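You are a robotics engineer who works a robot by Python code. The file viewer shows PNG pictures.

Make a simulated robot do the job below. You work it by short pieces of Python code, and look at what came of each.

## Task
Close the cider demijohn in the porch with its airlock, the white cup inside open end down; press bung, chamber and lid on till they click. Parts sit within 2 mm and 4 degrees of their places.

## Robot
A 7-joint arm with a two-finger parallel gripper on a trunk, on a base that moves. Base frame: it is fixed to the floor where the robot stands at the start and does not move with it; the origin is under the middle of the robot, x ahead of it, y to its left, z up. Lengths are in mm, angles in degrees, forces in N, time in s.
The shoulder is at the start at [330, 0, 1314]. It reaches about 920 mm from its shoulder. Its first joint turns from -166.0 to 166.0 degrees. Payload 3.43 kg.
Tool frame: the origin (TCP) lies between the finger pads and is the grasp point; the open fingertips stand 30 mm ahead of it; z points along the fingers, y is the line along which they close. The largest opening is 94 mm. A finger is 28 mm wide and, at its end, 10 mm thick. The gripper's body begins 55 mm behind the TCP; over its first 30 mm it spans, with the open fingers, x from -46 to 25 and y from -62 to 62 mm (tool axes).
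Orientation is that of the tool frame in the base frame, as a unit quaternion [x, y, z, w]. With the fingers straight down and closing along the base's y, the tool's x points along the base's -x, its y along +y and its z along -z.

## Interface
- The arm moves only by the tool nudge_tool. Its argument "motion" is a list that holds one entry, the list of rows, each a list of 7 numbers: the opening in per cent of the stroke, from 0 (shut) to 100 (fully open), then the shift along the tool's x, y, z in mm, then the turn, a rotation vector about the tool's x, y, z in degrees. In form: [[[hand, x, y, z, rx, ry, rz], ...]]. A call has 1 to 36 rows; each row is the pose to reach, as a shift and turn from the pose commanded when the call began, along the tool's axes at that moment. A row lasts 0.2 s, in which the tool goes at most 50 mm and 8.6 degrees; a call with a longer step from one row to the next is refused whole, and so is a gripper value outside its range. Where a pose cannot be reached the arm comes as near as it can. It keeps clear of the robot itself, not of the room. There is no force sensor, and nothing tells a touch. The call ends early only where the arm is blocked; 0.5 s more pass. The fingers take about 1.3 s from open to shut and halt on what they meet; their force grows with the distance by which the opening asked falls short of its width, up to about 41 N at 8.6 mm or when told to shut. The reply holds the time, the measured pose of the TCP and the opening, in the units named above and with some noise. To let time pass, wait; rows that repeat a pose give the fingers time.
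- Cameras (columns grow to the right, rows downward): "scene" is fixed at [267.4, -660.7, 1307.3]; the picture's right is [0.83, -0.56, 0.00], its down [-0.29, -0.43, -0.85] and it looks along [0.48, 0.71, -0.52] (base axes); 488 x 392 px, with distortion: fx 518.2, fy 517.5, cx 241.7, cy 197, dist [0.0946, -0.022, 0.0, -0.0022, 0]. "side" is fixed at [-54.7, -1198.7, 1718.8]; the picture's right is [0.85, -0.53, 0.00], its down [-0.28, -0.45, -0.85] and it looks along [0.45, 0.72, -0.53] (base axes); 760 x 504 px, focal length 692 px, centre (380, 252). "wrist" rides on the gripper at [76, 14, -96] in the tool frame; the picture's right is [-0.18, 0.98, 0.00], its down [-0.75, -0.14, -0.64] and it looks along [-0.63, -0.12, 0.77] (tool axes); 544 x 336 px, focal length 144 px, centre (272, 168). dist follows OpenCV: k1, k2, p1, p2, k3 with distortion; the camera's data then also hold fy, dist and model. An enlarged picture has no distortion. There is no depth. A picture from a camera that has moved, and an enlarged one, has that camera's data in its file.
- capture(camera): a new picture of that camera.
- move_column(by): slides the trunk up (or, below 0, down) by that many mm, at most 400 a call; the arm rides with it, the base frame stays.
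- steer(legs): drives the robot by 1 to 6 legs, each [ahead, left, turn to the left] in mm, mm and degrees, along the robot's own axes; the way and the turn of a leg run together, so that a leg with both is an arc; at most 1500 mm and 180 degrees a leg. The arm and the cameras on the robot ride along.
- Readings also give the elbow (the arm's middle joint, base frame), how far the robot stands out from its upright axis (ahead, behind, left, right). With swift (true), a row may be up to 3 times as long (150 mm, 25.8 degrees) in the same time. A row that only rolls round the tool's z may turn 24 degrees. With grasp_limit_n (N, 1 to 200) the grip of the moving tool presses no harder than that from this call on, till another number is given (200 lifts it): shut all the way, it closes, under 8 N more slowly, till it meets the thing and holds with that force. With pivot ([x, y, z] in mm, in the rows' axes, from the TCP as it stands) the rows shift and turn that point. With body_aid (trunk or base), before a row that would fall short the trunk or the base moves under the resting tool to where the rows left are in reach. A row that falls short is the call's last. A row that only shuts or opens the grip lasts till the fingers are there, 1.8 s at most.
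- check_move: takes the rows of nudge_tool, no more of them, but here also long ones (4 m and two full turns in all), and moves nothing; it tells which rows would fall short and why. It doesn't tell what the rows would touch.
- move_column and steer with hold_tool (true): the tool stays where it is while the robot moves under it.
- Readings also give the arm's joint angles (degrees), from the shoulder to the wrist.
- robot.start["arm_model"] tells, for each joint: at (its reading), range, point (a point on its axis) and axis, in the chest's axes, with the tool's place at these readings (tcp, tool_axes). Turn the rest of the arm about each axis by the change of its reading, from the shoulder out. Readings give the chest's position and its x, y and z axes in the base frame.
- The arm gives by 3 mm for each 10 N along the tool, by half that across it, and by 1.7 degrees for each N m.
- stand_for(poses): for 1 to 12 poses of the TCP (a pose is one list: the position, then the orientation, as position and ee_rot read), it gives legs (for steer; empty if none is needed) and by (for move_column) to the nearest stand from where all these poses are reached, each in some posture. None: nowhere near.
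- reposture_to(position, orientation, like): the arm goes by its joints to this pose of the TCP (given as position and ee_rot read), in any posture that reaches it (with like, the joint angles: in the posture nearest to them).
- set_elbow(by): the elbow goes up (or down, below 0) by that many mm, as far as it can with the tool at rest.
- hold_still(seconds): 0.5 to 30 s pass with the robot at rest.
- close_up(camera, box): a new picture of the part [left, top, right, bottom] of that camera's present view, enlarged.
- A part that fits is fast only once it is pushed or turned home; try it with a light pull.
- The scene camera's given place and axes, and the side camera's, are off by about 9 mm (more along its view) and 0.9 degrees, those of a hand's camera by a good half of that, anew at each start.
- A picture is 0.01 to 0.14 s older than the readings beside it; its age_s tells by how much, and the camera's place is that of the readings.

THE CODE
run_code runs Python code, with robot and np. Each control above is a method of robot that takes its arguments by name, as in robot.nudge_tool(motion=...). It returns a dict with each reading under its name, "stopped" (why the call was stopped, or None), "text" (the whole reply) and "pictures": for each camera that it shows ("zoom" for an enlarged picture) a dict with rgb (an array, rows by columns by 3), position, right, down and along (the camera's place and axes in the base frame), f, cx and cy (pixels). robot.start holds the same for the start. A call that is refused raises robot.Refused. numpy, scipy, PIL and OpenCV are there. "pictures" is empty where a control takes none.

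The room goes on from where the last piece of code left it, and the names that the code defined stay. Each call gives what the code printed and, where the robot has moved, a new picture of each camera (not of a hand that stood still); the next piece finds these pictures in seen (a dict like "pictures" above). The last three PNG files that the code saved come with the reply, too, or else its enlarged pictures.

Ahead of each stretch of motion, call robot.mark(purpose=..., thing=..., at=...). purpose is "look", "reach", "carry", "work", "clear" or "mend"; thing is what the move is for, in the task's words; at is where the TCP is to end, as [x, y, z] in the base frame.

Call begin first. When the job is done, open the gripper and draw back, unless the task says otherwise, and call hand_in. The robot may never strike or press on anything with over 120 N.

Request:
begin()

```text
The code runs in /workdir/runs/start0.
time_s: 0.0
position: [736.9, -336.7, 983.6]
ee_rot: [0.0, 1.0, 0.0, 0.0]
width: 94.1
joint angles: [-1.8, 56.3, 65.3, 83.0, -51.8, -106.1, -68.0]
elbow: [650.6, -22.6, 1122.4]
trunk travel left (down, up): [-509.0, 101.0]
robot x, y, heading: [1.3, 0.4, -0.0]
stands out: [845.0, 450.0, 290.0, 398.0]
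chest position: [329.4, 0.5, 1312.9]
chest axes: [[1.0, 0.0, -0.0002], [0.0, 1.0, 0.0], [0.0002, 0.0, 1.0]]
at 0 s; pictures: scene, wrist, side
```

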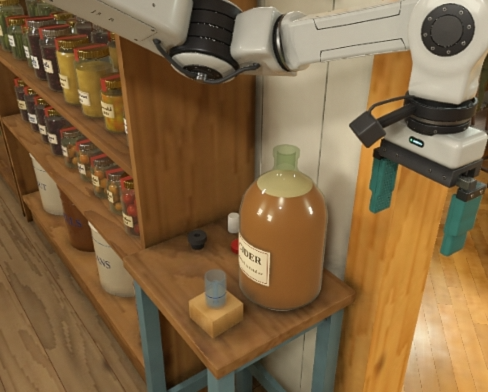

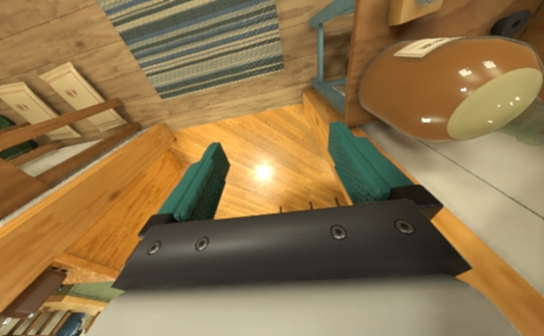

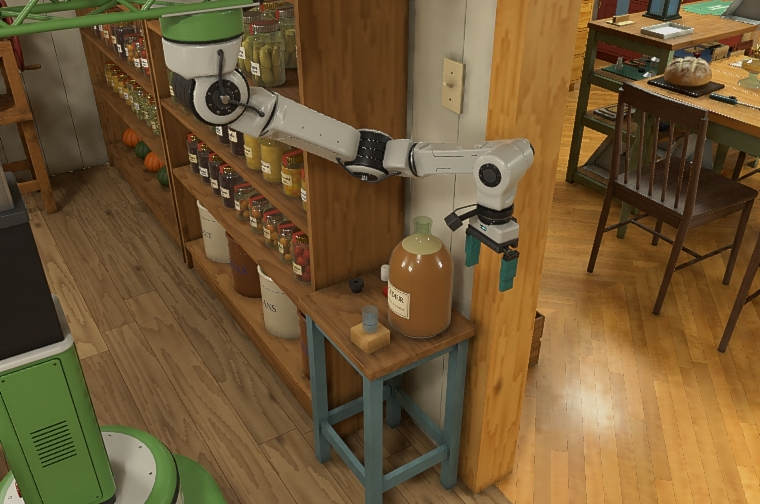

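```python
from PIL import Image
import json
print({k:v for k,v in robot.start.items() if k not in('pictures',)})
for k,p in robot.start['pictures'].items():
    print(k,{a:b for a,b in p.items() if a!='rgb'})
r1=robot.close_up(camera='scene',box=[170,190,290,290])
r2=robot.close_up(camera='scene',box=[175,250,275,350])
r3=robot.close_up(camera='scene',box=[235,130,335,220])
for r in (r1,r2,r3):
    p=r['pictures']['zoom'];print(p['rgb'].shape,{a:b for a,b in p.items() if a!='rgb'})
```

```text
{'stopped': None, 'text': 'time_s: 0.0\nposition: [736.9, -336.7, 983.6]\nee_rot: [0.0, 1.0, 0.0, 0.0]\nwidth: 94.1\njoint angles: [-1.8, 56.3, 65.3, 83.0, -51.8, -106.1, -68.0]\nelbow: [650.6, -22.6, 1122.4]\ntrunk travel left (down, up): [-509.0, 101.0]\nrobot x, y, heading: [1.3, 0.4, -0.0]\nstands out: [845.0, 450.0, 290.0, 398.0]\nchest position: [329.4, 0.5, 1312.9]\nchest axes: [[1.0, 0.0, -0.0002], [0.0, 1.0, 0.0], [0.0002, 0.0, 1.0]]', 'time_s': 0.0, 'position': [736.9, -336.7, 983.6], 'ee_rot': [0.0, 1.0, 0.0, 0.0], 'width': 94.1, 'joint angles': [-1.8, 56.3, 65.3, 83.0, -51.8, -106.1, -68.0], 'elbow': [650.6, -22.6, 1122.4], 'trunk travel left (down, up)': [-509.0, 101.0], 'robot x, y, heading': [1.3, 0.4, -0.0], 'stands out': [845.0, 450.0, 290.0, 398.0], 'chest position': [329.4, 0.5, 1312.9], 'chest axes': [[1.0, 0.0, -0.0002], [0.0, 1.0, 0.0], [0.0002, 0.0, 1.0]], 'arm_model': {'at': [-1.81, 56.27, 65.33, 82.97, -51.84, -106.09, -67.97], 'range': [[-164.0, 164.0], [-66.0, 124.0], [-147.0, 147.0], [2.0, 147.0], [-164.0, 164.0], [-115.0, 115.0], [-172.0, 172.0]], 'point': [[-0.3, 0.0, 100.3], [-0.3, 0.0, 0.3], [92.2, 3.0, -61.5], [317.9, -24.0, -192.7], [385.6, -112.7, -185.8], [406.2, -336.2, -124.0], [406.3, -336.2, -194.0]], 'axis': [[0.0002, 0.0, -1.0], [0.0317, -0.9995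, 0.0], [0.8313, 0.0263, -0.5552], [-0.4911, -0.4331, -0.7558], [0.3602, -0.891, 0.2766], [-0.9271, -0.3749, -0.0004], [0.0001, 0.0008, -1.0]], 'slides': [False, False, False, False, False, False, False], 'tcp': [406.3, -336.1, -329.0], 'tool_axes': [[-1.0, 0.0003, -0.0001], [0.0003, 1.0, 0.0008], [0.0001, 0.0008, -1.0]]}}
scene {'position': array([ 267.4, -660.7, 1307.3]), 'right': array([ 0.8293, -0.5589,  0.    ]), 'down': array([-0.2904, -0.431 , -0.8544]), 'along': array([ 0.4775,  0.7085, -0.5197]), 'f': 518.2, 'cx': 241.7, 'cy': 197.0, 'fy': 517.5, 'dist': array([ 0.0946, -0.022 ,  0.    , -0.0022,  0.    ]), 'model': 'radial', 'age_s': 0.043}
wrist {'position': array([ 661. , -322. , 1079.9]), 'right': array([0.1829, 0.9832, 0.0015]), 'down': array([ 0.7534, -0.1412,  0.6422]), 'along': array([ 0.6316, -0.1162, -0.7666]), 'f': 144.2, 'cx': 272.0, 'cy': 168.0, 'age_s': 0.023}
side {'position': array([  -54.7, -1198.7,  1718.8]), 'right': array([ 0.8488, -0.5287,  0.    ]), 'down': array([-0.2799, -0.4494, -0.8484]), 'along': array([ 0.4485,  0.7201, -0.5294]), 'f': 692.4, 'cx': 380.0, 'cy': 252.0, 'age_s': 0.051}
(392, 488, 3) {'position': array([ 267.4, -660.7, 1307.3]), 'right': array([ 0.8293, -0.5589,  0.    ]), 'down': array([-0.2904, -0.431 , -0.8544]), 'along': array([ 0.4775,  0.7085, -0.5197]), 'f': 2032.8, 'cx': 289.3, 'cy': 27.4, 'age_s': 0.043}
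(392, 488, 3) {'position': array([ 267.4, -660.7, 1307.3]), 'right': array([ 0.8293, -0.5589,  0.    ]), 'down': array([-0.2904, -0.431 , -0.8544]), 'along': array([ 0.4775,  0.7085, -0.5197]), 'f': 2047.7, 'cx': 309.5, 'cy': -209.1, 'age_s': 0.043}
(392, 488, 3) {'position': array([ 267.4, -660.7, 1307.3]), 'right': array([ 0.8293, -0.5589,  0.    ]), 'down': array([-0.2904, -0.431 , -0.8544]), 'along': array([ 0.4775,  0.7085, -0.5197]), 'f': 2256.3, 'cx': 55.8, 'cy': 291.5, 'age_s': 0.043}
at 0 s; pictures: 002_zoom.png, 003_zoom.png, 004_zoom.png
```

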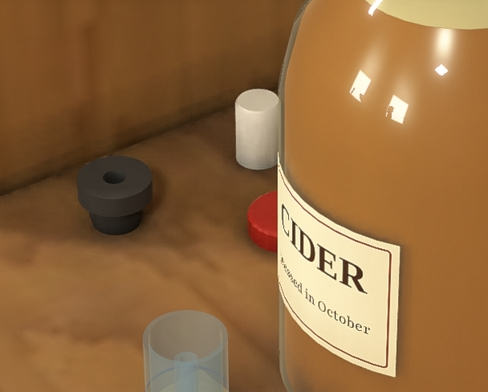

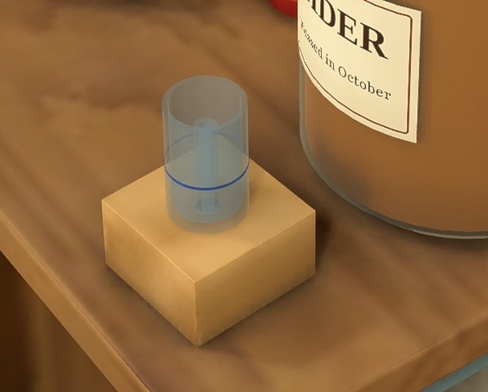

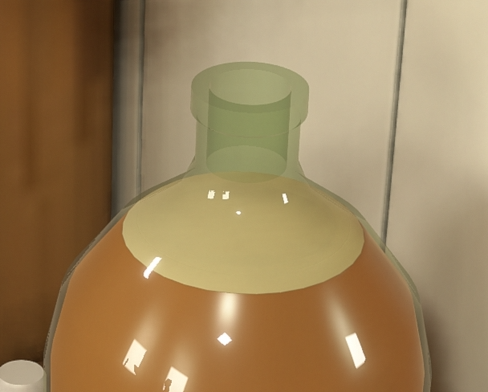

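```python
import cv2
Z={}
def cu(name,cam,box,scale=2):
    r=robot.close_up(camera=cam,box=box)
    p=r['pictures']['zoom'];Z[name]=p
    im=Image.fromarray(p['rgb'])
    if scale!=1: im=im.resize((im.width*scale,im.height*scale),Image.BICUBIC)
    im.save(name+'.png')
    print(name,p['rgb'].shape,p['f'],p['cx'],p['cy'])
    return p
cu('s_parts','side',[330,255,430,321],1)
cu('s_ch','side',[325,295,425,361],1)
cu('s_neck','side',[372,200,472,266],1)
```

```text
s_parts (504, 760, 3) 5262.0 380.0 -21.6
s_ch (504, 760, 3) 5262.0 418.0 -325.6
s_neck (504, 760, 3) 5262.0 60.8 396.4
at 0 s; pictures: s_parts.png, s_ch.png, s_neck.png
```

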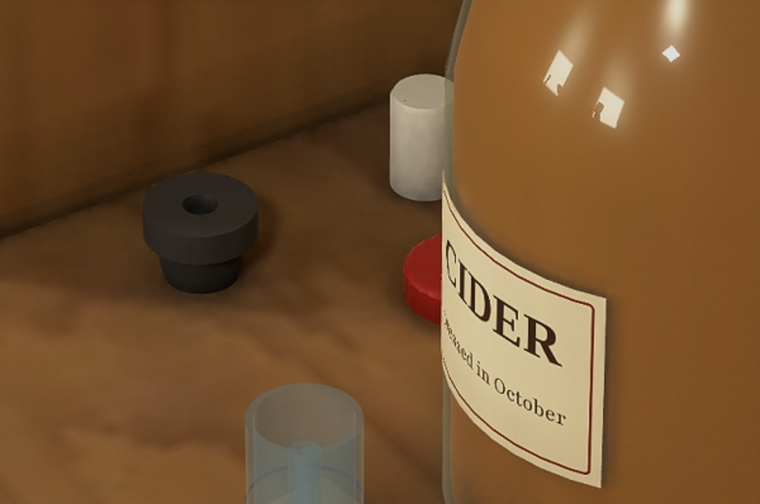

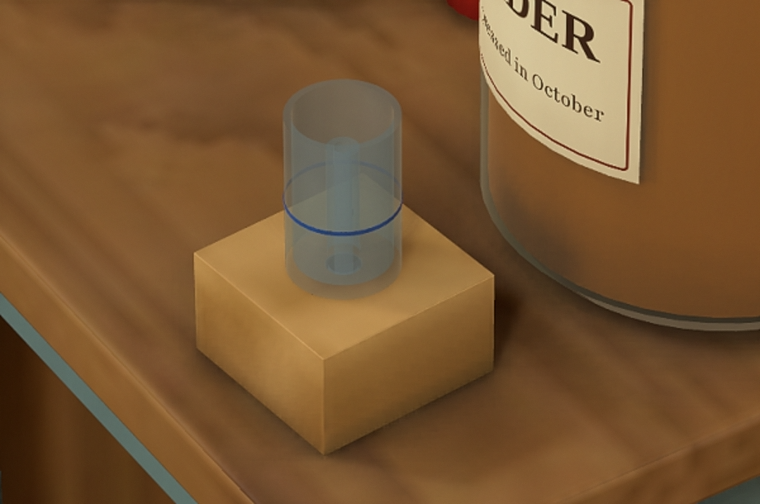

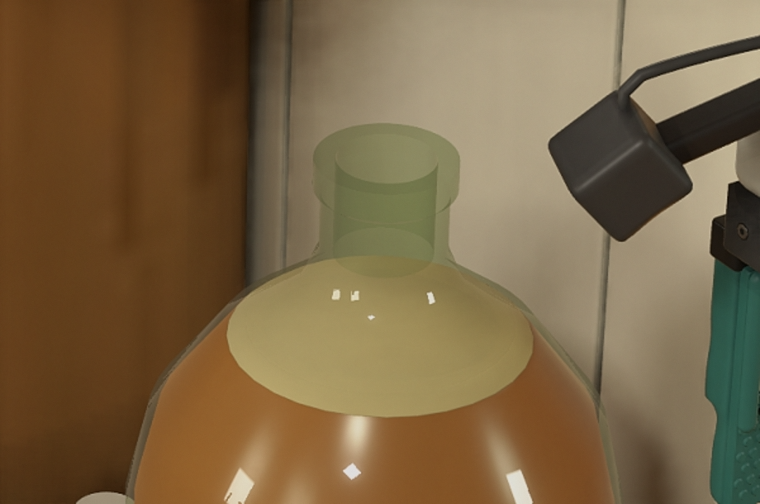

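```python
cu('w_a','wrist',[384,0,544,99],2)
cu('w_b','wrist',[384,60,544,159],2)
cu('w_c','wrist',[272,0,544,168],2)
```

```text
w_a (336, 544, 3) 489.2 -379.2 570.2
w_b (336, 544, 3) 489.2 -379.2 366.5
w_c (336, 544, 3) 288.3 0.0 336.0
at 0 s; pictures: w_a.png, w_b.png, w_c.png
```

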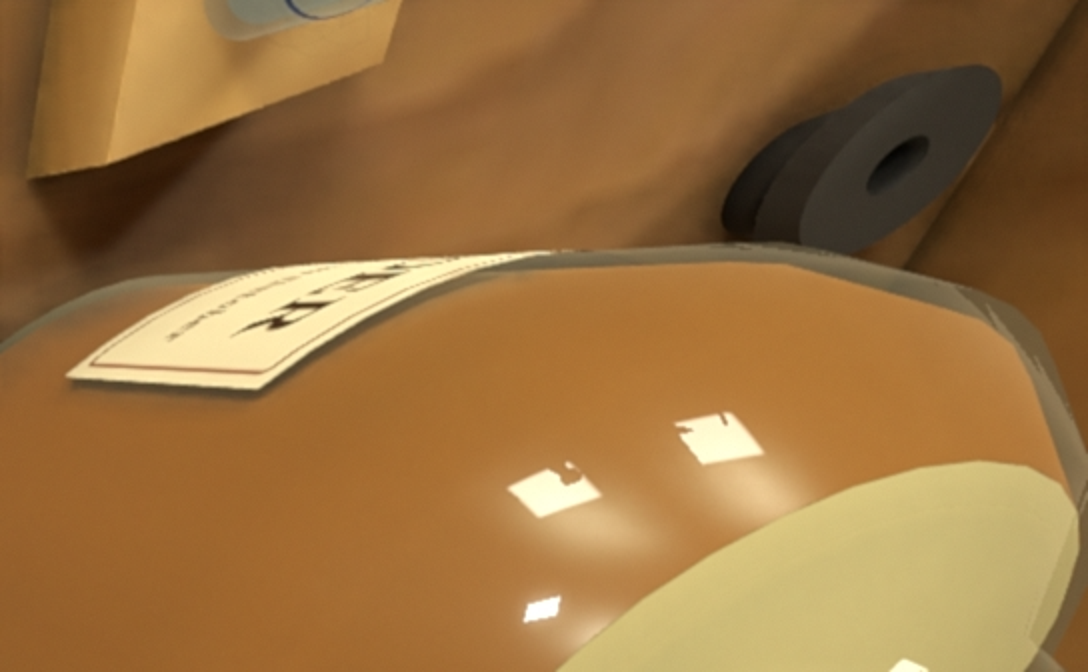

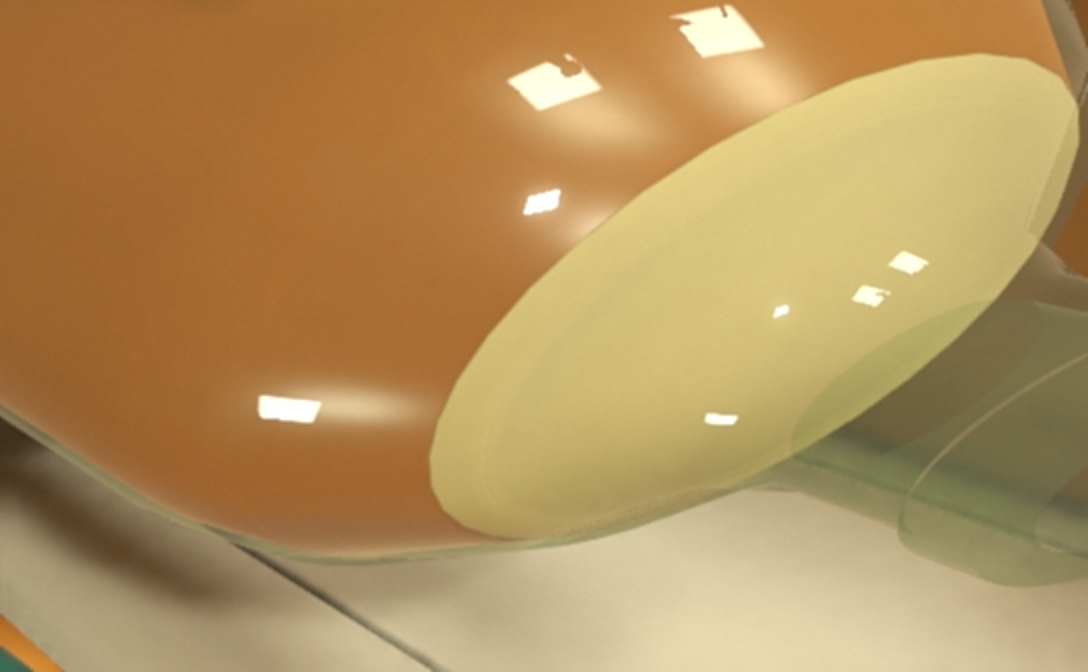

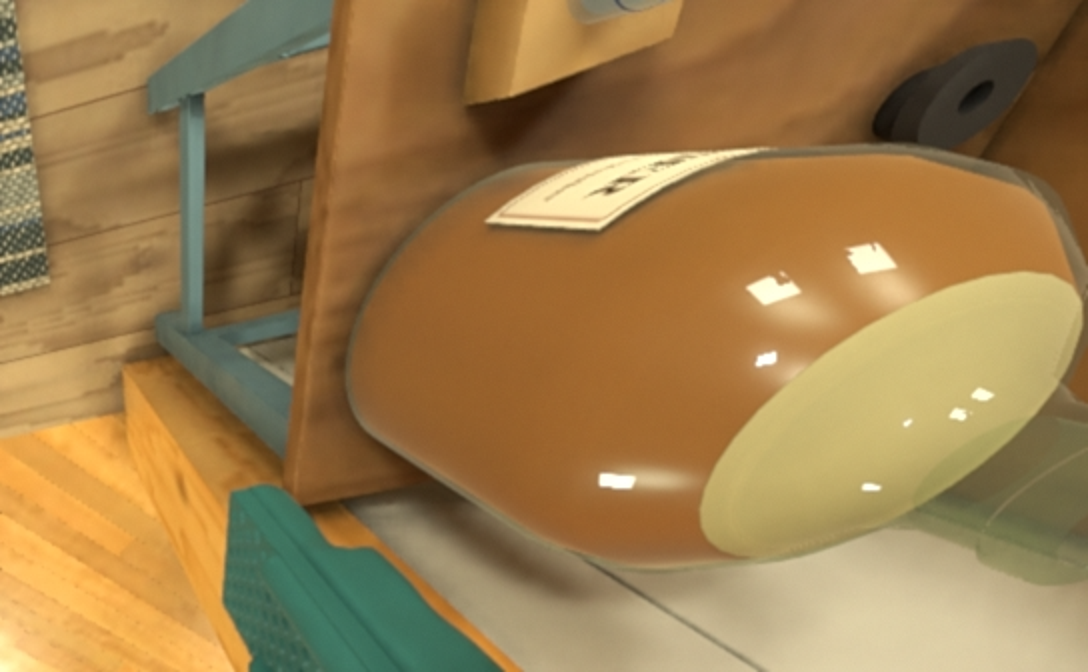

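```python
Z['c_parts']=r1['pictures']['zoom'];Z['c_ch']=r2['pictures']['zoom'];Z['c_neck']=r3['pictures']['zoom']
def ray(p,u,v):
    if p.get('dist') is not None:
        K=np.array([[p['f'],0,p['cx']],[0,p.get('fy',p['f']),p['cy']],[0,0,1]])
        x,y=cv2.undistortPoints(np.array([[[u,v]]],float),K,np.array(p['dist']))[0,0]
    else:
        x=(u-p['cx'])/p['f'];y=(v-p['cy'])/p['f']
    d=p['along']+x*p['right']+y*p['down']
    return np.array(p['position'],float),d/np.linalg.norm(d)
def proj(p,X):
    d=np.asarray(X,float)-p['position']
    z=d@p['along'];x=d@p['right']/z;y=d@p['down']/z
    if p.get('dist') is not None:
        k1,k2,p1,p2,k3=p['dist'];r2=x*x+y*y;s=1+k1*r2+k2*r2*r2+k3*r2**3
        x,y=x*s+2*p1*x*y+p2*(r2+2*x*x),y*s+p1*(r2+2*y*y)+2*p2*x*y
    return np.stack([p['cx']+p['f']*x,p['cy']+p.get('fy',p['f'])*y],-1)
def tri(obs):
    A=np.zeros((3,3));b=np.zeros(3);R=[]
    for p,u,v in obs:
        o,d=ray(p,u,v);M=np.eye(3)-np.outer(d,d);A+=M;b+=M@o;R.append((o,M))
    X=np.linalg.solve(A,b)
    return X.round(1),[round(float(np.linalg.norm(M@(X-o))),1) for o,M in R]
def onz(p,u,v,z):
    o,d=ray(p,u,v);return o+d*(z-o[2])/d[2]
print('bung',tri([(Z['c_parts'],113,177),(Z['s_parts'],200,204),(Z['w_a'],448.5,82.5)]))
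print('lab b',tri([(Z['c_parts'],395,377),(Z['s_parts'],600,487),(Z['w_a'],33,188)]))
print('lab t',tri([(Z['c_parts'],400,246),(Z['s_parts'],606,298),(Z['w_a'],130.5,194.5)]))
print('blk t',tri([(Z['c_ch'],316,211),(Z['s_ch'],494,275),(Z['w_a'],53.5,81.5)]))
print('blk b',tri([(Z['c_ch'],315,273),(Z['s_ch'],493,371),(Z['w_a'],14,89)]))
print('foam',tri([(Z['c_neck'],243,232),(Z['s_neck'],380,335),(Z['w_b'],360,150)]))
cu('c_tab','scene',[110,220,370,392],2)
cu('s_tab','side',[290,250,490,400],1)
```

```text
bung (array([719.5, 184.8, 638.7]), [10.4, 9.7, 15.1])
lab b (array([730.6, -61.3, 659. ]), [8.1, 7.2, 11.6])
lab t (array([730.3, -61.8, 738.5]), [8.0, 7.4, 13.1])
blk t (array([678. , -54.7, 638.7]), [8.7, 7.7, 12.0])
blk b (array([678.5, -53.5, 596.9]), [8.4, 8.0, 11.8])
foam (array([776.7, -43. , 859.9]), [7.9, 7.2, 12.7])
c_tab (392, 488, 3) 978.4 246.7 21.3
s_tab (504, 760, 3) 2326.3 346.4 6.7
at 0 s; pictures: c_tab.png, s_tab.png
```

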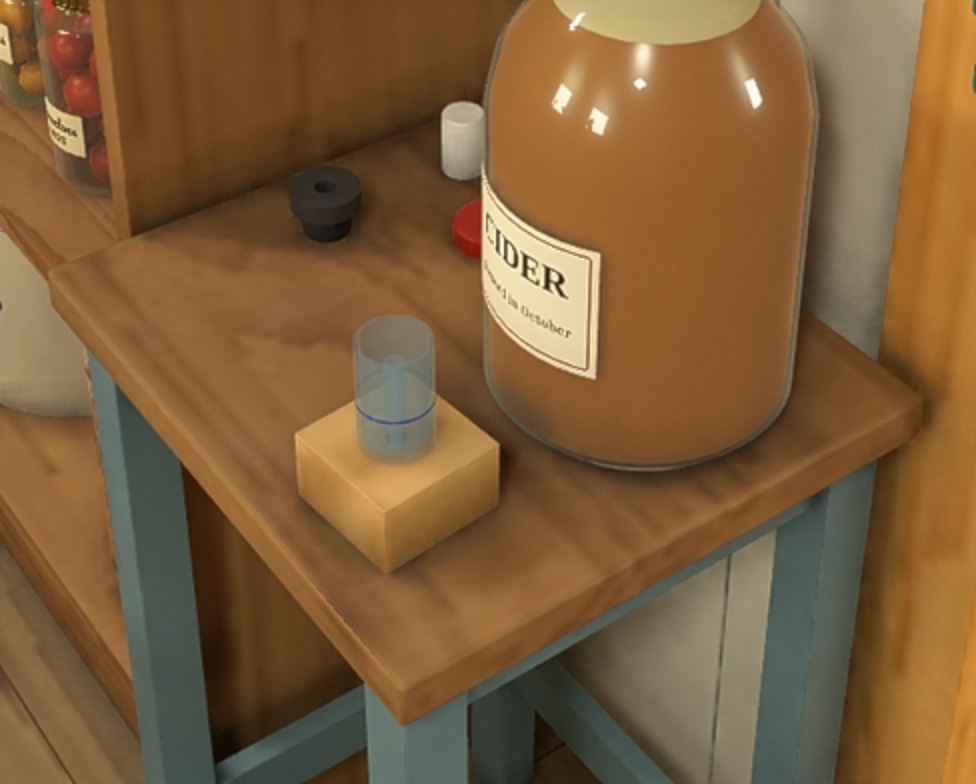

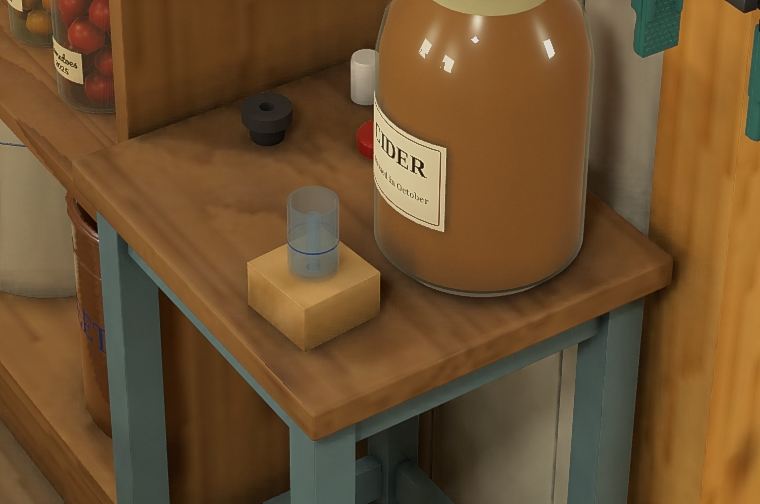

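```python
cu('c_grip0','scene',[340,100,488,260],2)
cu('s_grip0','side',[420,195,570,295],1)
cu('w_grip0','wrist',[110,100,480,300],2)
```

```text
c_grip0 (392, 488, 3) 1273.2 -112.5 237.2
s_grip0 (504, 760, 3) 3489.5 -199.6 287.3
w_grip0 (336, 544, 3) 211.9 238.2 121.0
at 0 s; pictures: c_grip0.png, s_grip0.png, w_grip0.png
```

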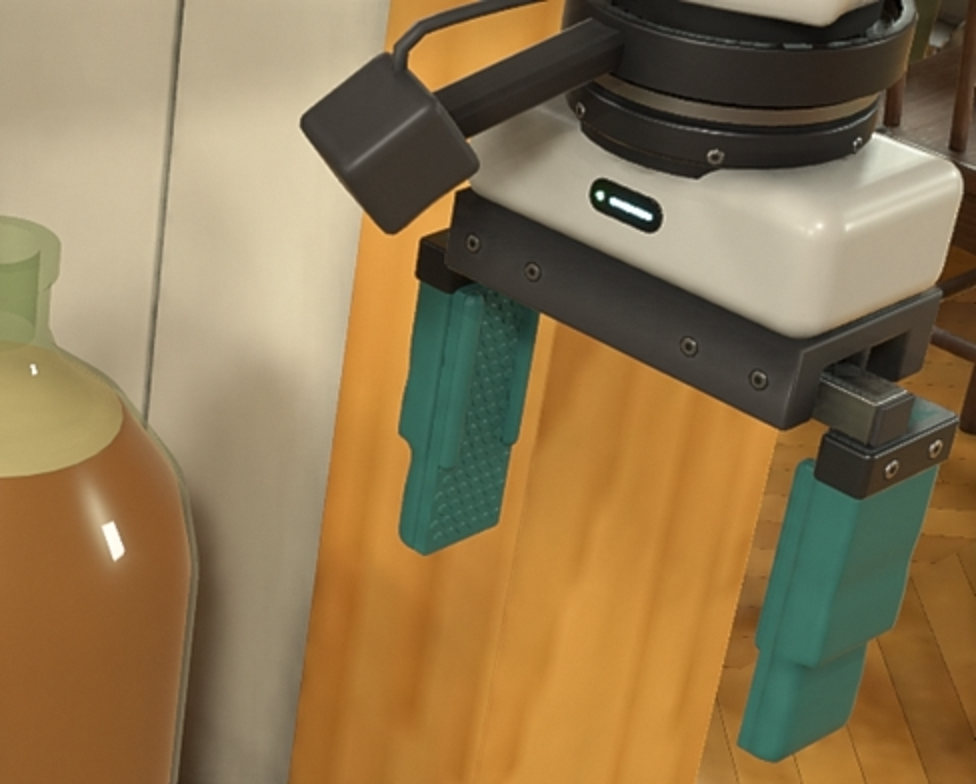

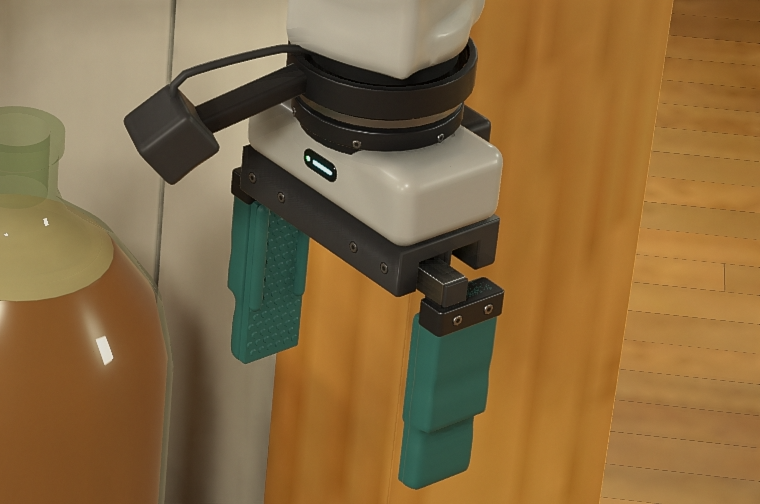

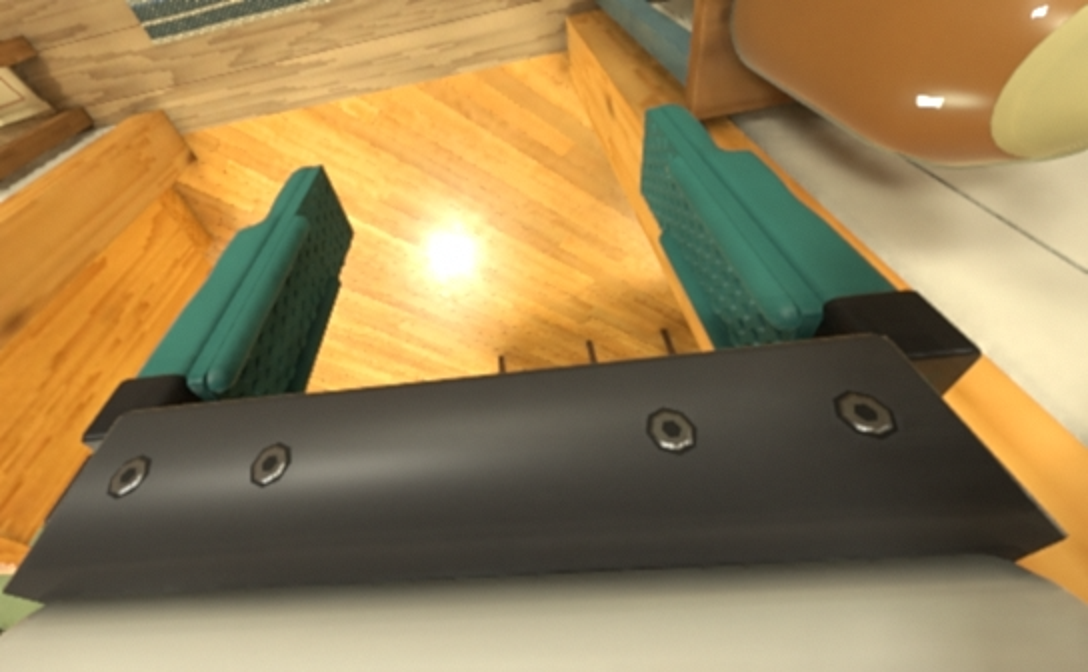

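```python
from scipy.spatial.transform import Rotation as Rot
from scipy.optimize import least_squares
def pose_of(r): return (np.array(r['position'],float),Rot.from_quat(r['ee_rot']).as_matrix(),r['width'])
POSE={0:pose_of(robot.start)}
# average several readings
rs=[robot.capture(camera='wrist') for i in range(3)]
for r in rs: print(r.get('position'),r.get('ee_rot'),r.get('width'),r['pictures']['wrist']['position'],r['pictures']['wrist']['along'])
print(rs[0]['text'])
cu('c_scr0','scene',[365,140,465,200],2)
cu('s_scr0','side',[455,215,545,275],1)
cu('c_fin0','scene',[360,185,470,265],2)
```

```text
None None None [ 661.  -322.  1079.9] [ 0.6316 -0.1162 -0.7666]
None None None [ 661.  -322.  1079.9] [ 0.6316 -0.1162 -0.7666]
None None None [ 661.  -322.  1079.9] [ 0.6316 -0.1162 -0.7666]
taken
c_scr0 (392, 488, 3) 2593.3 -614.4 330.3
s_scr0 (504, 760, 3) 5815.9 -628.0 310.8
c_fin0 (392, 488, 3) 2356.3 -535.6 69.1
at 0 s; pictures: c_scr0.png, s_scr0.png, c_fin0.png
```

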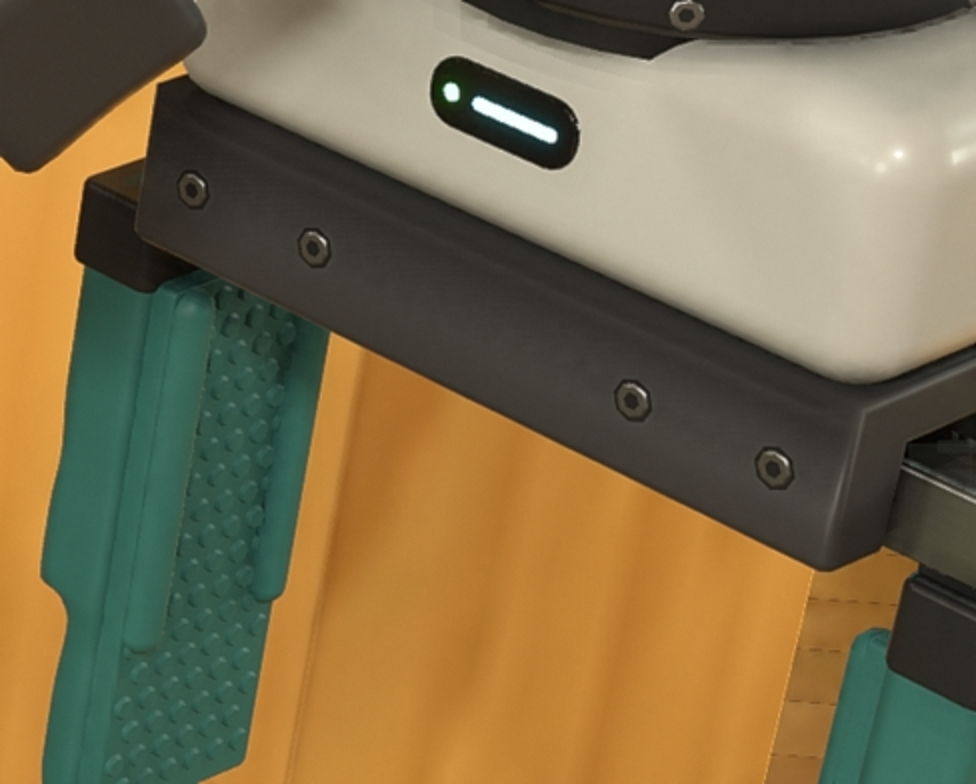

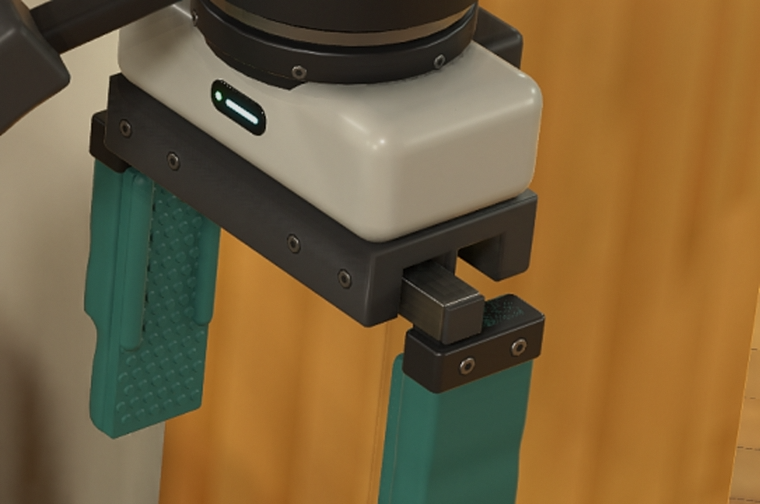

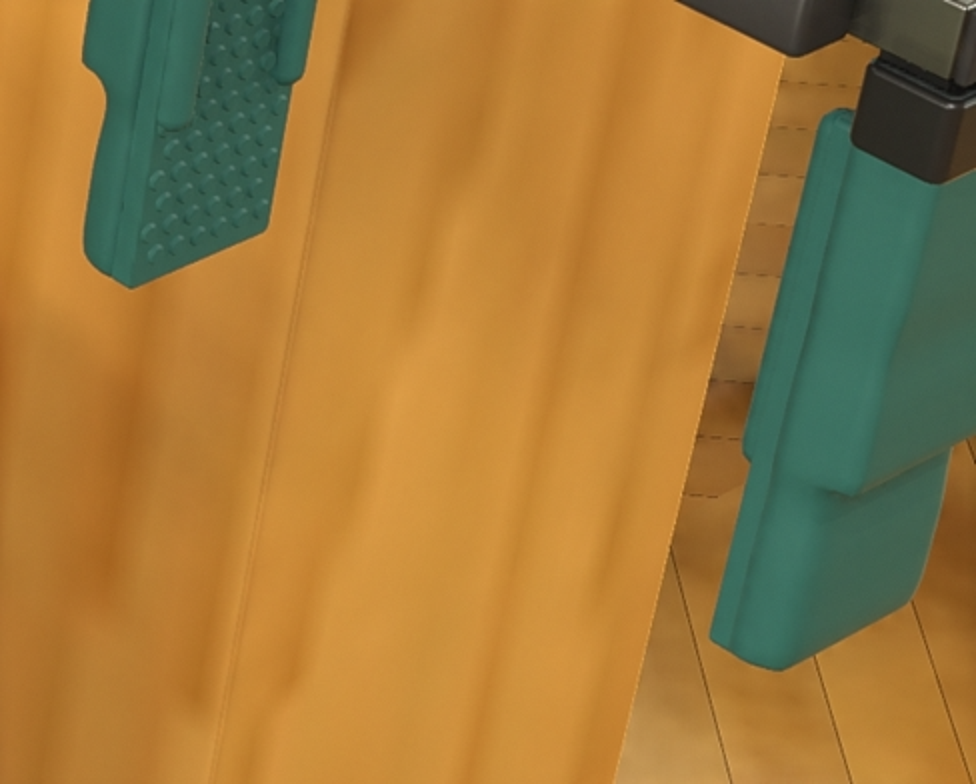

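```python
def camkind(n): return {'c':'scene','s':'side','w':'wrist'}[n[0]]
def corr(p,x6):
    # correction in the camera's own axes (right, down, along)
    B=np.stack([p['right'],p['down'],p['along']],1).astype(float)
    U,_,Vt=np.linalg.svd(B);B=U@Vt
    B2=B@Rot.from_rotvec(np.radians(x6[3:])).as_matrix()
    q=dict(p);q['position']=p['position']+B@x6[:3];q['right'],q['down'],q['along']=B2.T
    return q
CAL={k:np.zeros(6) for k in('scene','side','wrist')}
def C(n): return corr(Z[n],CAL[camkind(n)])
OBS=[] # (pic, point name, u, v, pose id, sigma px)
def add(pic,pts,pose=None,sc=1,sig=1.0):
    for n,(u,v) in pts.items(): OBS.append((pic,n,u/sc,v/sc,pose,sig))
add('c_scr0',{'S1':(192,189),'S2':(314,247),'S3':(632,400),'S4':(774,468),'T_led':(452,92)},0,2,0.8)
add('s_scr0',{'S1':(125,128),'S2':(173,160),'S3':(293,243),'S4':(345,279),'T_led':(219,96)},0,1,1)
add('w_grip0',{'S1':(866,414),'S2':(671,430),'S3':(270,465),'S4':(128,476)},0,2,0.8)
add('c_fin0',{'F++':(131,289),'F-+':(267,231),'F+-':(709,637)},0,2,2)
add('s_scr0',{'F++':(111,437),'F-+':(200,405)},0,1,2.5)
add('s_grip0',{'F+-':(398,478)},0,1,2)
add('w_grip0',{'F++':(647,110),'F-+':(641,188),'F+-':(322,166),'F--':(353,234)},0,2,1)
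add('c_parts',{'bung':(113,177),'labb':(395,377),'labt':(400,246)})
add('s_parts',{'bung':(200,204),'labb':(600,487),'labt':(606,298)},sig=1.3)
add('w_a',{'bung':(897,165),'labb':(66,376),'labt':(261,389),'blkRt':(107,163),'blkRb':(28,178),'blkFt':(383,63)},None,2)
add('c_ch',{'blkRt':(316,211),'blkRb':(315,273),'blkNt':(196,281),'blkLt':(102,202),'blkNb':(198,346)})
add('s_ch',{'blkRt':(494,275),'blkRb':(493,371),'blkNt':(324,359),'blkLt':(194,253),'blkNb':(325,455)},sig=1.3)
PT={}
G0=np.array([25,45,25,-63,13,30,0.0]) # screw x, y outer, y inner, z ; tip half width, tip z, inner-face offset
G=G0.copy()
def toolpt(n,G,w,P):
    if n[0]=='S': return np.array([G[0],{'1':G[1],'2':G[2],'3':-G[2],'4':-G[1]}[n[1]],G[3]])
    if n[0]=='F': return np.array([G[4]*(1 if n[1]=='+' else -1),(w/2+G[6])*(1 if n[2]=='+' else -1),G[5]])
    return P[n]
SAMEZ=[['blkRt','blkNt','blkLt','blkFt'],['blkRb','blkNb']]
SAMEXY=[['blkRt','blkRb'],['blkNt','blkNb'],['labb','labt']]
def ba(verbose=True):
    global G,COV,IDX
    names=sorted({o[1] for o in OBS if o[1][0] not in 'SF'})
    for n in names:
        if n not in PT:
            ob=[o for o in OBS if o[1]==n]
            if n.startswith('T_'):
                o=ob[0];t,R,w=POSE[o[4]];oo,d=ray(C(o[0]),o[2],o[3]);X=oo+d*((t-oo)@d);PT[n]=R.T@(X-t)
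            elif len(ob)>1: PT[n]=tri([(C(o[0]),o[2],o[3]) for o in ob])[0]
            else: PT[n]=onz(C(ob[0][0]),ob[0][2],ob[0][3],638)
    x0=np.concatenate([CAL['scene'],CAL['side'],CAL['wrist'],G]+[PT[n] for n in names])
    pics=sorted({o[0] for o in OBS})
    def res(x,ret=False):
        cal={'scene':x[:6],'side':x[6:12],'wrist':x[12:18]};g=x[18:25]
        P={n:x[25+3*i:28+3*i] for i,n in enumerate(names)}
        cams={n:corr(Z[n],cal[camkind(n)]) for n in pics}
        out=[]
        for pic,n,u,v,ps,sig in OBS:
            if n[0] in 'SF' or n.startswith('T_'):
                t,R,w=POSE[ps];X=t+R@toolpt(n,g,w,P)
            else: X=P[n]
            out.append((proj(cams[pic],X)-[u,v])/sig)
        if ret: return out
        out=[np.concatenate(out)]
        out+= [x[:6]/[6,6,10,.6,.6,.6],x[6:12]/[6,6,10,.6,.6,.6],x[12:18]/[3.5,3.5,5,.4,.4,.4],(g-G0)/[5,10,10,5,2,.6,.6]]
        for s in SAMEZ:
            s=[n for n in s if n in P];out.append(np.array([(P[n][2]-P[s[0]][2])/.3 for n in s[1:]]))
        for s in SAMEXY:
            if all(n in P for n in s): out.append((P[s[0]][:2]-P[s[1]][:2])/.3)
        return np.concatenate(out)
    s=least_squares(res,x0,loss='soft_l1',f_scale=2,x_scale='jac');x=s.x
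    CAL['scene'],CAL['side'],CAL['wrist']=x[:6],x[6:12],x[12:18];G=x[18:25]
    sd=np.sqrt(np.diag(np.linalg.inv(s.jac.T@s.jac)))
    for i,n in enumerate(names): PT[n]=x[25+3*i:28+3*i]
    if verbose:
        np.set_printoptions(precision=2,suppress=True,linewidth=150)
        for i,k in enumerate(CAL): print(k,CAL[k],sd[6*i:6*i+6])
        print('G',G)
        for i,n in enumerate(names): print(n,PT[n],sd[25+3*i:28+3*i])
        rr=res(x,True);print('rms',np.sqrt(np.mean(np.square(rr))))
        for o,r in zip(OBS,rr):
            if np.abs(r).max()>1.8: print('  big',o[:2],r*o[5])
ba()
```

```text
scene [ 1.11 -6.89 17.53  0.36  0.34 -0.01] [2.24 2.13 4.16 0.15 0.16 0.18]
side [ 3.5  -0.11 -3.42  0.29 -0.16 -0.31] [3.86 3.52 8.78 0.13 0.15 0.18]
wrist [-3.19 -1.77 13.93 -0.05 -0.08  0.01] [0.24 0.59 1.01 0.2  0.15 0.14]
G [ 24.54  39.52  21.64 -64.16  13.46  29.93   0.93]
T_led [ 25.77   6.53 -89.06] [1.11 0.84 1.16]
blkFt [672.77   4.93 655.83] [1.54 2.86 2.71]
blkLt [602.53  -4.31 655.85] [1.6  2.81 2.71]
blkNb [611.4  -72.59 616.34] [1.55 2.34 2.95]
blkNt [611.41 -72.56 655.85] [1.53 2.34 2.7 ]
blkRb [680.48 -64.71 616.38] [1.46 2.33 2.94]
blkRt [680.47 -64.79 655.83] [1.43 2.33 2.69]
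bung [726.03 182.07 644.16] [2.09 5.06 3.73]
labb [728.48 -75.96 681.32] [1.37 2.33 2.65]
labt [728.45 -75.93 756.78] [1.32 2.33 2.19]
rms 0.38894535630140903
at 0 s; pictures: none, as the robot has not moved
```

```python
from scipy.ndimage import map_coordinates,gaussian_filter
def circ(c,r,th,n=None):
    th=np.atleast_1d(th)
    if n is None: e1,e2=np.array([1.,0,0]),np.array([0,1.,0])
    else:
        n=np.array(n,float)/np.linalg.norm(n);e1=np.array([1.,0,0])-n*n[0];e1/=np.linalg.norm(e1);e2=np.cross(n,e1)
    return np.asarray(c,float)+r*(np.cos(th)[:,None]*e1+np.sin(th)[:,None]*e2)
def cdist(cam,c,r,uv,n=None):
    th=np.linspace(0,2*np.pi,721);q=proj(cam,circ(c,r,th,n));uv=np.asarray(uv,float)
    i=np.argmin(((uv[:,None]-q[None,:-1])**2).sum(-1),1)
    t=q[i+1]-q[(i-1)%720];t/=np.linalg.norm(t,axis=1)[:,None]
    d=uv-q[i];return d[:,0]*t[:,1]-d[:,1]*t[:,0]
def fitc(obs,c0,r0,fixz=None,fixxy=None,fixr=None):
    def un(x):
        c=x[:3].copy();r=x[3]
        if fixz is not None:c[2]=fixz
        if fixxy is not None:c[:2]=fixxy
        if fixr is not None:r=fixr
        return c,r
    def res(x):
        c,r=un(x);return np.concatenate([cdist(C(n),c,r,uv) for n,uv in obs]+[(x-np.r_[c0,r0])*1e-3])
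    s=least_squares(res,np.r_[c0,r0].astype(float),loss='soft_l1',diff_step=1e-5);c,r=un(s.x)
    return c,r,np.sqrt(np.mean(s.fun[:-4]**2))
foam=fitc([('c_neck',[(122,230),(364,238),(245,293),(243,171),(160,274),(330,276)]),('s_neck',[(227,335),(533,340),(385,417),(380,256)]),('w_b',np.array([(430,465),(520,539),(980,54),(1078,110),(650,187),(485,345),(900,385),(790,455)])/2)],[777,-50,870],55)
print('foam',foam)
neck=fitc([('c_neck',[(191,86),(309,89),(250,62),(250,113)]),('s_neck',[(313,158),(460,160),(386,123),(386,194)])],[777,-50,930],22,fixxy=foam[0][:2]);print('neck',neck)
print('neck in',fitc([('c_neck',[(209,87),(291,88),(250,69),(250,105)]),('s_neck',[(335,158),(438,160),(386,134),(386,184)])],neck[0],15,fixxy=foam[0][:2]))
zt=616.3
for n,pts in (('c_tab',[(48,270),(402,692),(921,402),(130,237),(440,122),(806,312)]),):
    for u,v in pts: print(u,v,onz(C(n),u/2,v/2,zt))
for u,v in [(73,165),(312,413),(672,256),(127,139),(350,66)]: print('s',u,v,onz(C('s_tab'),u,v,zt))
print('w',onz(C('w_c'),299/2,504/2,zt))
cu('c_bung','scene',[177,222,217,254],2)
cu('c_cup','scene',[210,206,270,254],2)
cu('c_cham','scene',[185,265,245,313],2)
```

```text
foam (array([794.85, -26.1 , 851.9 ]), np.float64(49.413655825604415), np.float64(1.3928373391637268))
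neck (array([794.85, -26.1 , 916.5 ]), np.float64(23.105776768844695), np.float64(0.7718057947987141))
neck in (array([794.85, -26.1 , 916.36]), np.float64(16.146047129164398), np.float64(0.9172634942499651))
48 270 [572.61 233.94 616.3 ]
402 692 [ 580.18 -135.91  616.3 ]
921 402 [ 905.95 -126.87  616.3 ]
130 237 [625.   236.56 616.3 ]
440 122 [842.23 238.1  616.3 ]
806 312 [906.43 -37.25 616.3 ]
s 73 165 [569.38 226.31 616.3 ]
s 312 413 [ 581.54 -132.13  616.3 ]
s 672 256 [ 910.6  -122.62  616.3 ]
s 127 139 [623.7  236.41 616.3 ]
s 350 66 [839.32 234.43 616.3 ]
w [ 908.67 -121.23  616.3 ]
c_bung (392, 488, 3) 6342.1 789.9 -306.1
c_cup (392, 488, 3) 4216.7 257.6 -72.8
c_cham (392, 488, 3) 4222.3 460.4 -551.7
at 0 s; pictures: c_bung.png, c_cup.png, c_cham.png
```

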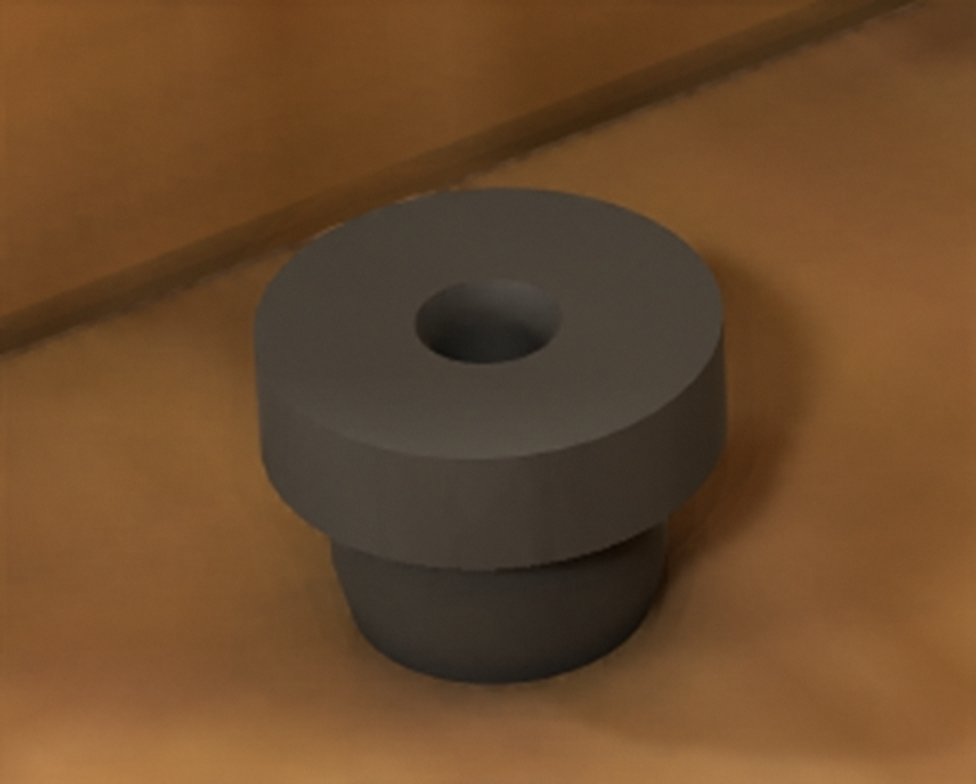

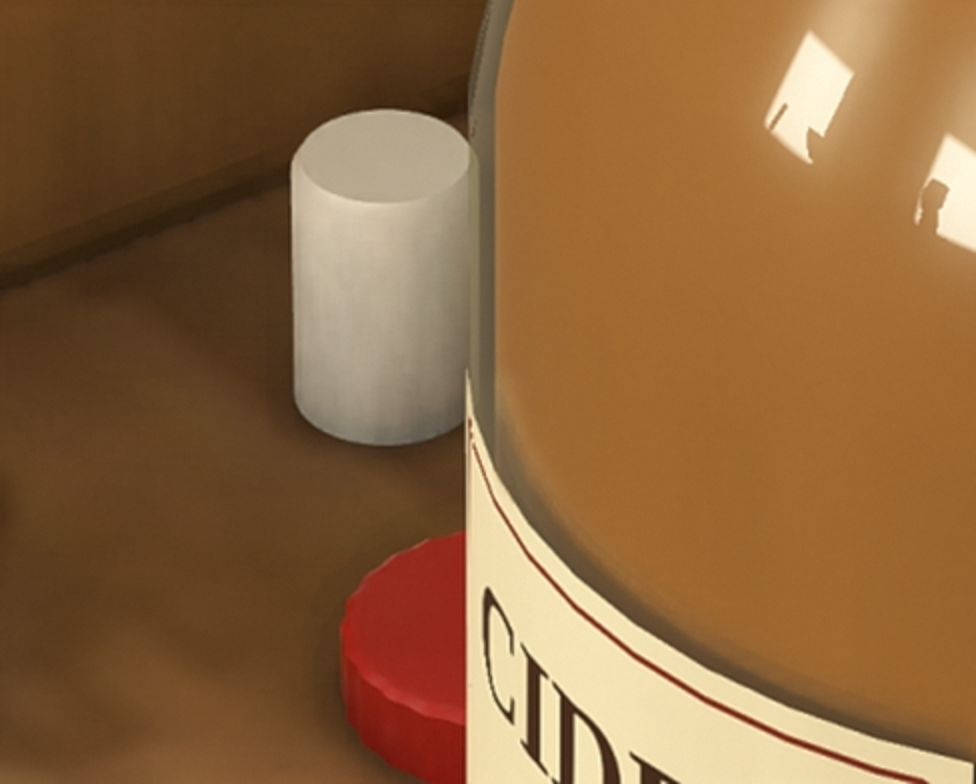

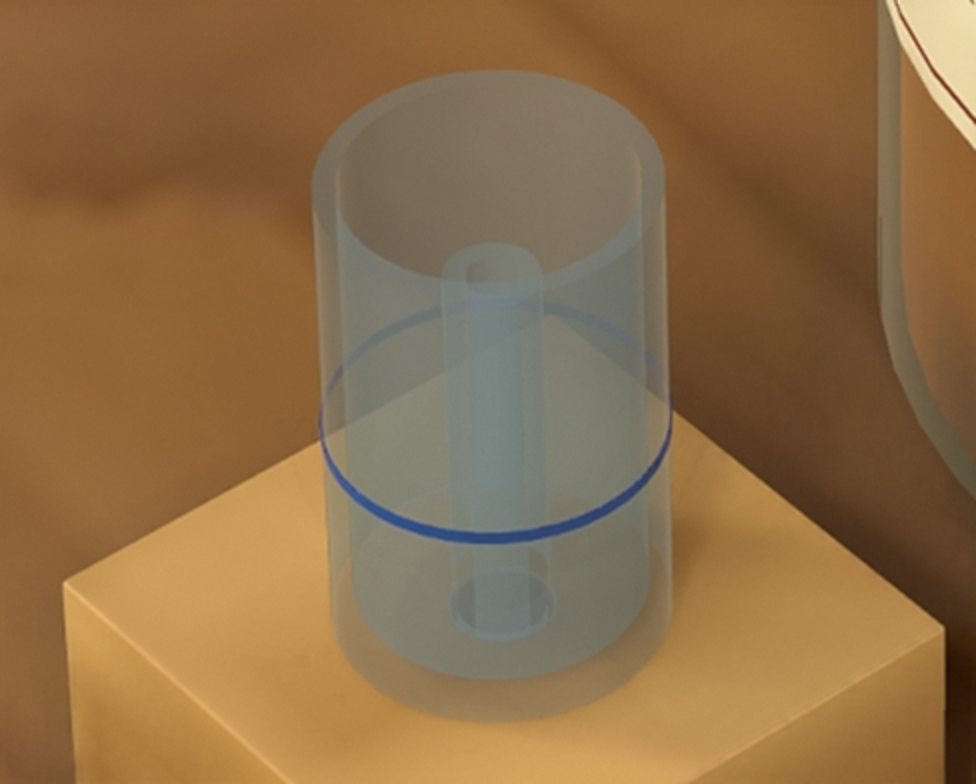

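```python
h=lambda L:np.array(L,float)/2
b0=fitc([('c_bung',h([(490,684),(420,672),(365,637),(570,668),(630,630)]))],[726,182,zt],13,fixz=zt);print('bung bottom',b0)
b1=fitc([('c_bung',h([(254,330),(724,315),(490,187),(490,459),(330,425),(640,425)]))],[726,182,644],20,fixxy=b0[0][:2]);print('bung top',b1)
print('bung flange bottom',fitc([('c_bung',h([(490,570),(330,532),(670,518),(275,485)]))],[726,182,634],20,fixxy=b0[0][:2]))
print('bung hole',fitc([('c_bung',h([(415,323),(562,319),(488,279),(488,363)]))],[726,182,644],6,fixxy=b0[0][:2]))
c0=fitc([('c_cup',h([(385,445),(295,405),(320,431),(440,435),(462,425)]))],[830,160,zt],13,fixz=zt);print('cup bottom',c0)
c1=fitc([('c_cup',h([(385,109),(298,157),(385,203),(470,155)]))],[830,160,660],13,fixxy=c0[0][:2]);print('cup top',c1)
l0=fitc([('c_cup',h([(342,680),(360,738),(420,776),(385,760)]))],[790,100,zt],21,fixz=zt,fixr=22);print('lid bottom',l0)
print('lid top',fitc([('c_cup',h([(342,630),(462,532),(400,552),(462,722),(390,700),(355,590)]))],[790,100,628],21,fixz=zt+11))
bc=(PT['blkRt']+PT['blkLt'])/2;print('block centre',bc)
ch0=fitc([('c_cham',h([(500,722),(332,625),(672,605),(400,700),(600,700)]))],bc,17,fixz=bc[2]);print('ch bottom',ch0)
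for nm,pts,z,r in [('ch top',[(312,190),(665,182),(490,69),(490,305)],720,18),('ch top in',[(336,190),(641,182),(490,85),(490,289)],720,16),('line',[(319,422),(673,410),(495,538)],680,18),('tube',[(441,275),(543,273),(492,242)],700,5),('hole',[(450,605),(554,603),(502,641),(502,569)],656,6)]:
    print(nm,fitc([('c_cham',h(pts))],[*ch0[0][:2],z],r,fixxy=ch0[0][:2]))
print('demi bottom',fitc([('c_tab',h([(640,471),(540,449),(740,452),(790,395),(490,395)]))],[795,-26,zt],85,fixz=zt+3))
cu('s_room','side',[130,0,560,400],2)
cu('s_lid','side',[365,258,410,303],1)
```

```text
bung bottom (array([724.5 , 179.17, 616.3 ]), np.float64(13.330582311877627), np.float64(0.3238388495638918))
bung top (array([724.5 , 179.17, 646.65]), np.float64(21.131722034475256), np.float64(2.0124200629765885))
bung flange bottom (array([724.5 , 179.17, 633.93]), np.float64(20.270546694059625), np.float64(1.7561548276470826))
bung hole (array([724.5 , 179.17, 646.66]), np.float64(6.555695116995419), np.float64(1.1510443764052127))
cup bottom (array([ 502.86, -227.51,  616.3 ]), np.float64(516.1332600667458), np.float64(6.507759316657009))
cup top (array([ 502.86, -227.51,  207.71]), np.float64(1216.5259639278042), np.float64(16.632429154861875))
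lid bottom (array([800.12, 118.66, 616.3 ]), 22, np.float64(0.1719474786336788))
lid top (array([800.86, 118.04, 627.3 ]), np.float64(22.732581831334407), np.float64(0.5367380580812818))
block centre [641.5  -34.55 655.84]
ch bottom (array([641.74, -33.68, 655.84]), np.float64(19.040581926305556), np.float64(0.5251486808371109))
ch top (array([641.74, -33.68, 715.68]), np.float64(19.216222994432123), np.float64(1.343365389149638))
ch top in (array([641.74, -33.68, 715.61]), np.float64(16.62108352958008), np.float64(1.1888962171484405))
line (array([641.74, -33.68, 682.87]), np.float64(19.45335850186854), np.float64(0.14699329857421548))
tube (array([641.74, -33.68, 703.12]), np.float64(5.542898620383364), np.float64(0.15381128812527925))
hole (array([641.74, -33.68, 655.54]), np.float64(5.816413563938697), np.float64(0.0872875139343395))
demi bottom (array([798.58, -22.52, 619.3 ]), np.float64(82.37195710289218), np.float64(0.724355756631217))
s_room (504, 760, 3) 872.4 424.1 317.5
s_lid (504, 760, 3) 7754.5 296.0 -67.2
at 0 s; pictures: s_room.png, s_lid.png
```

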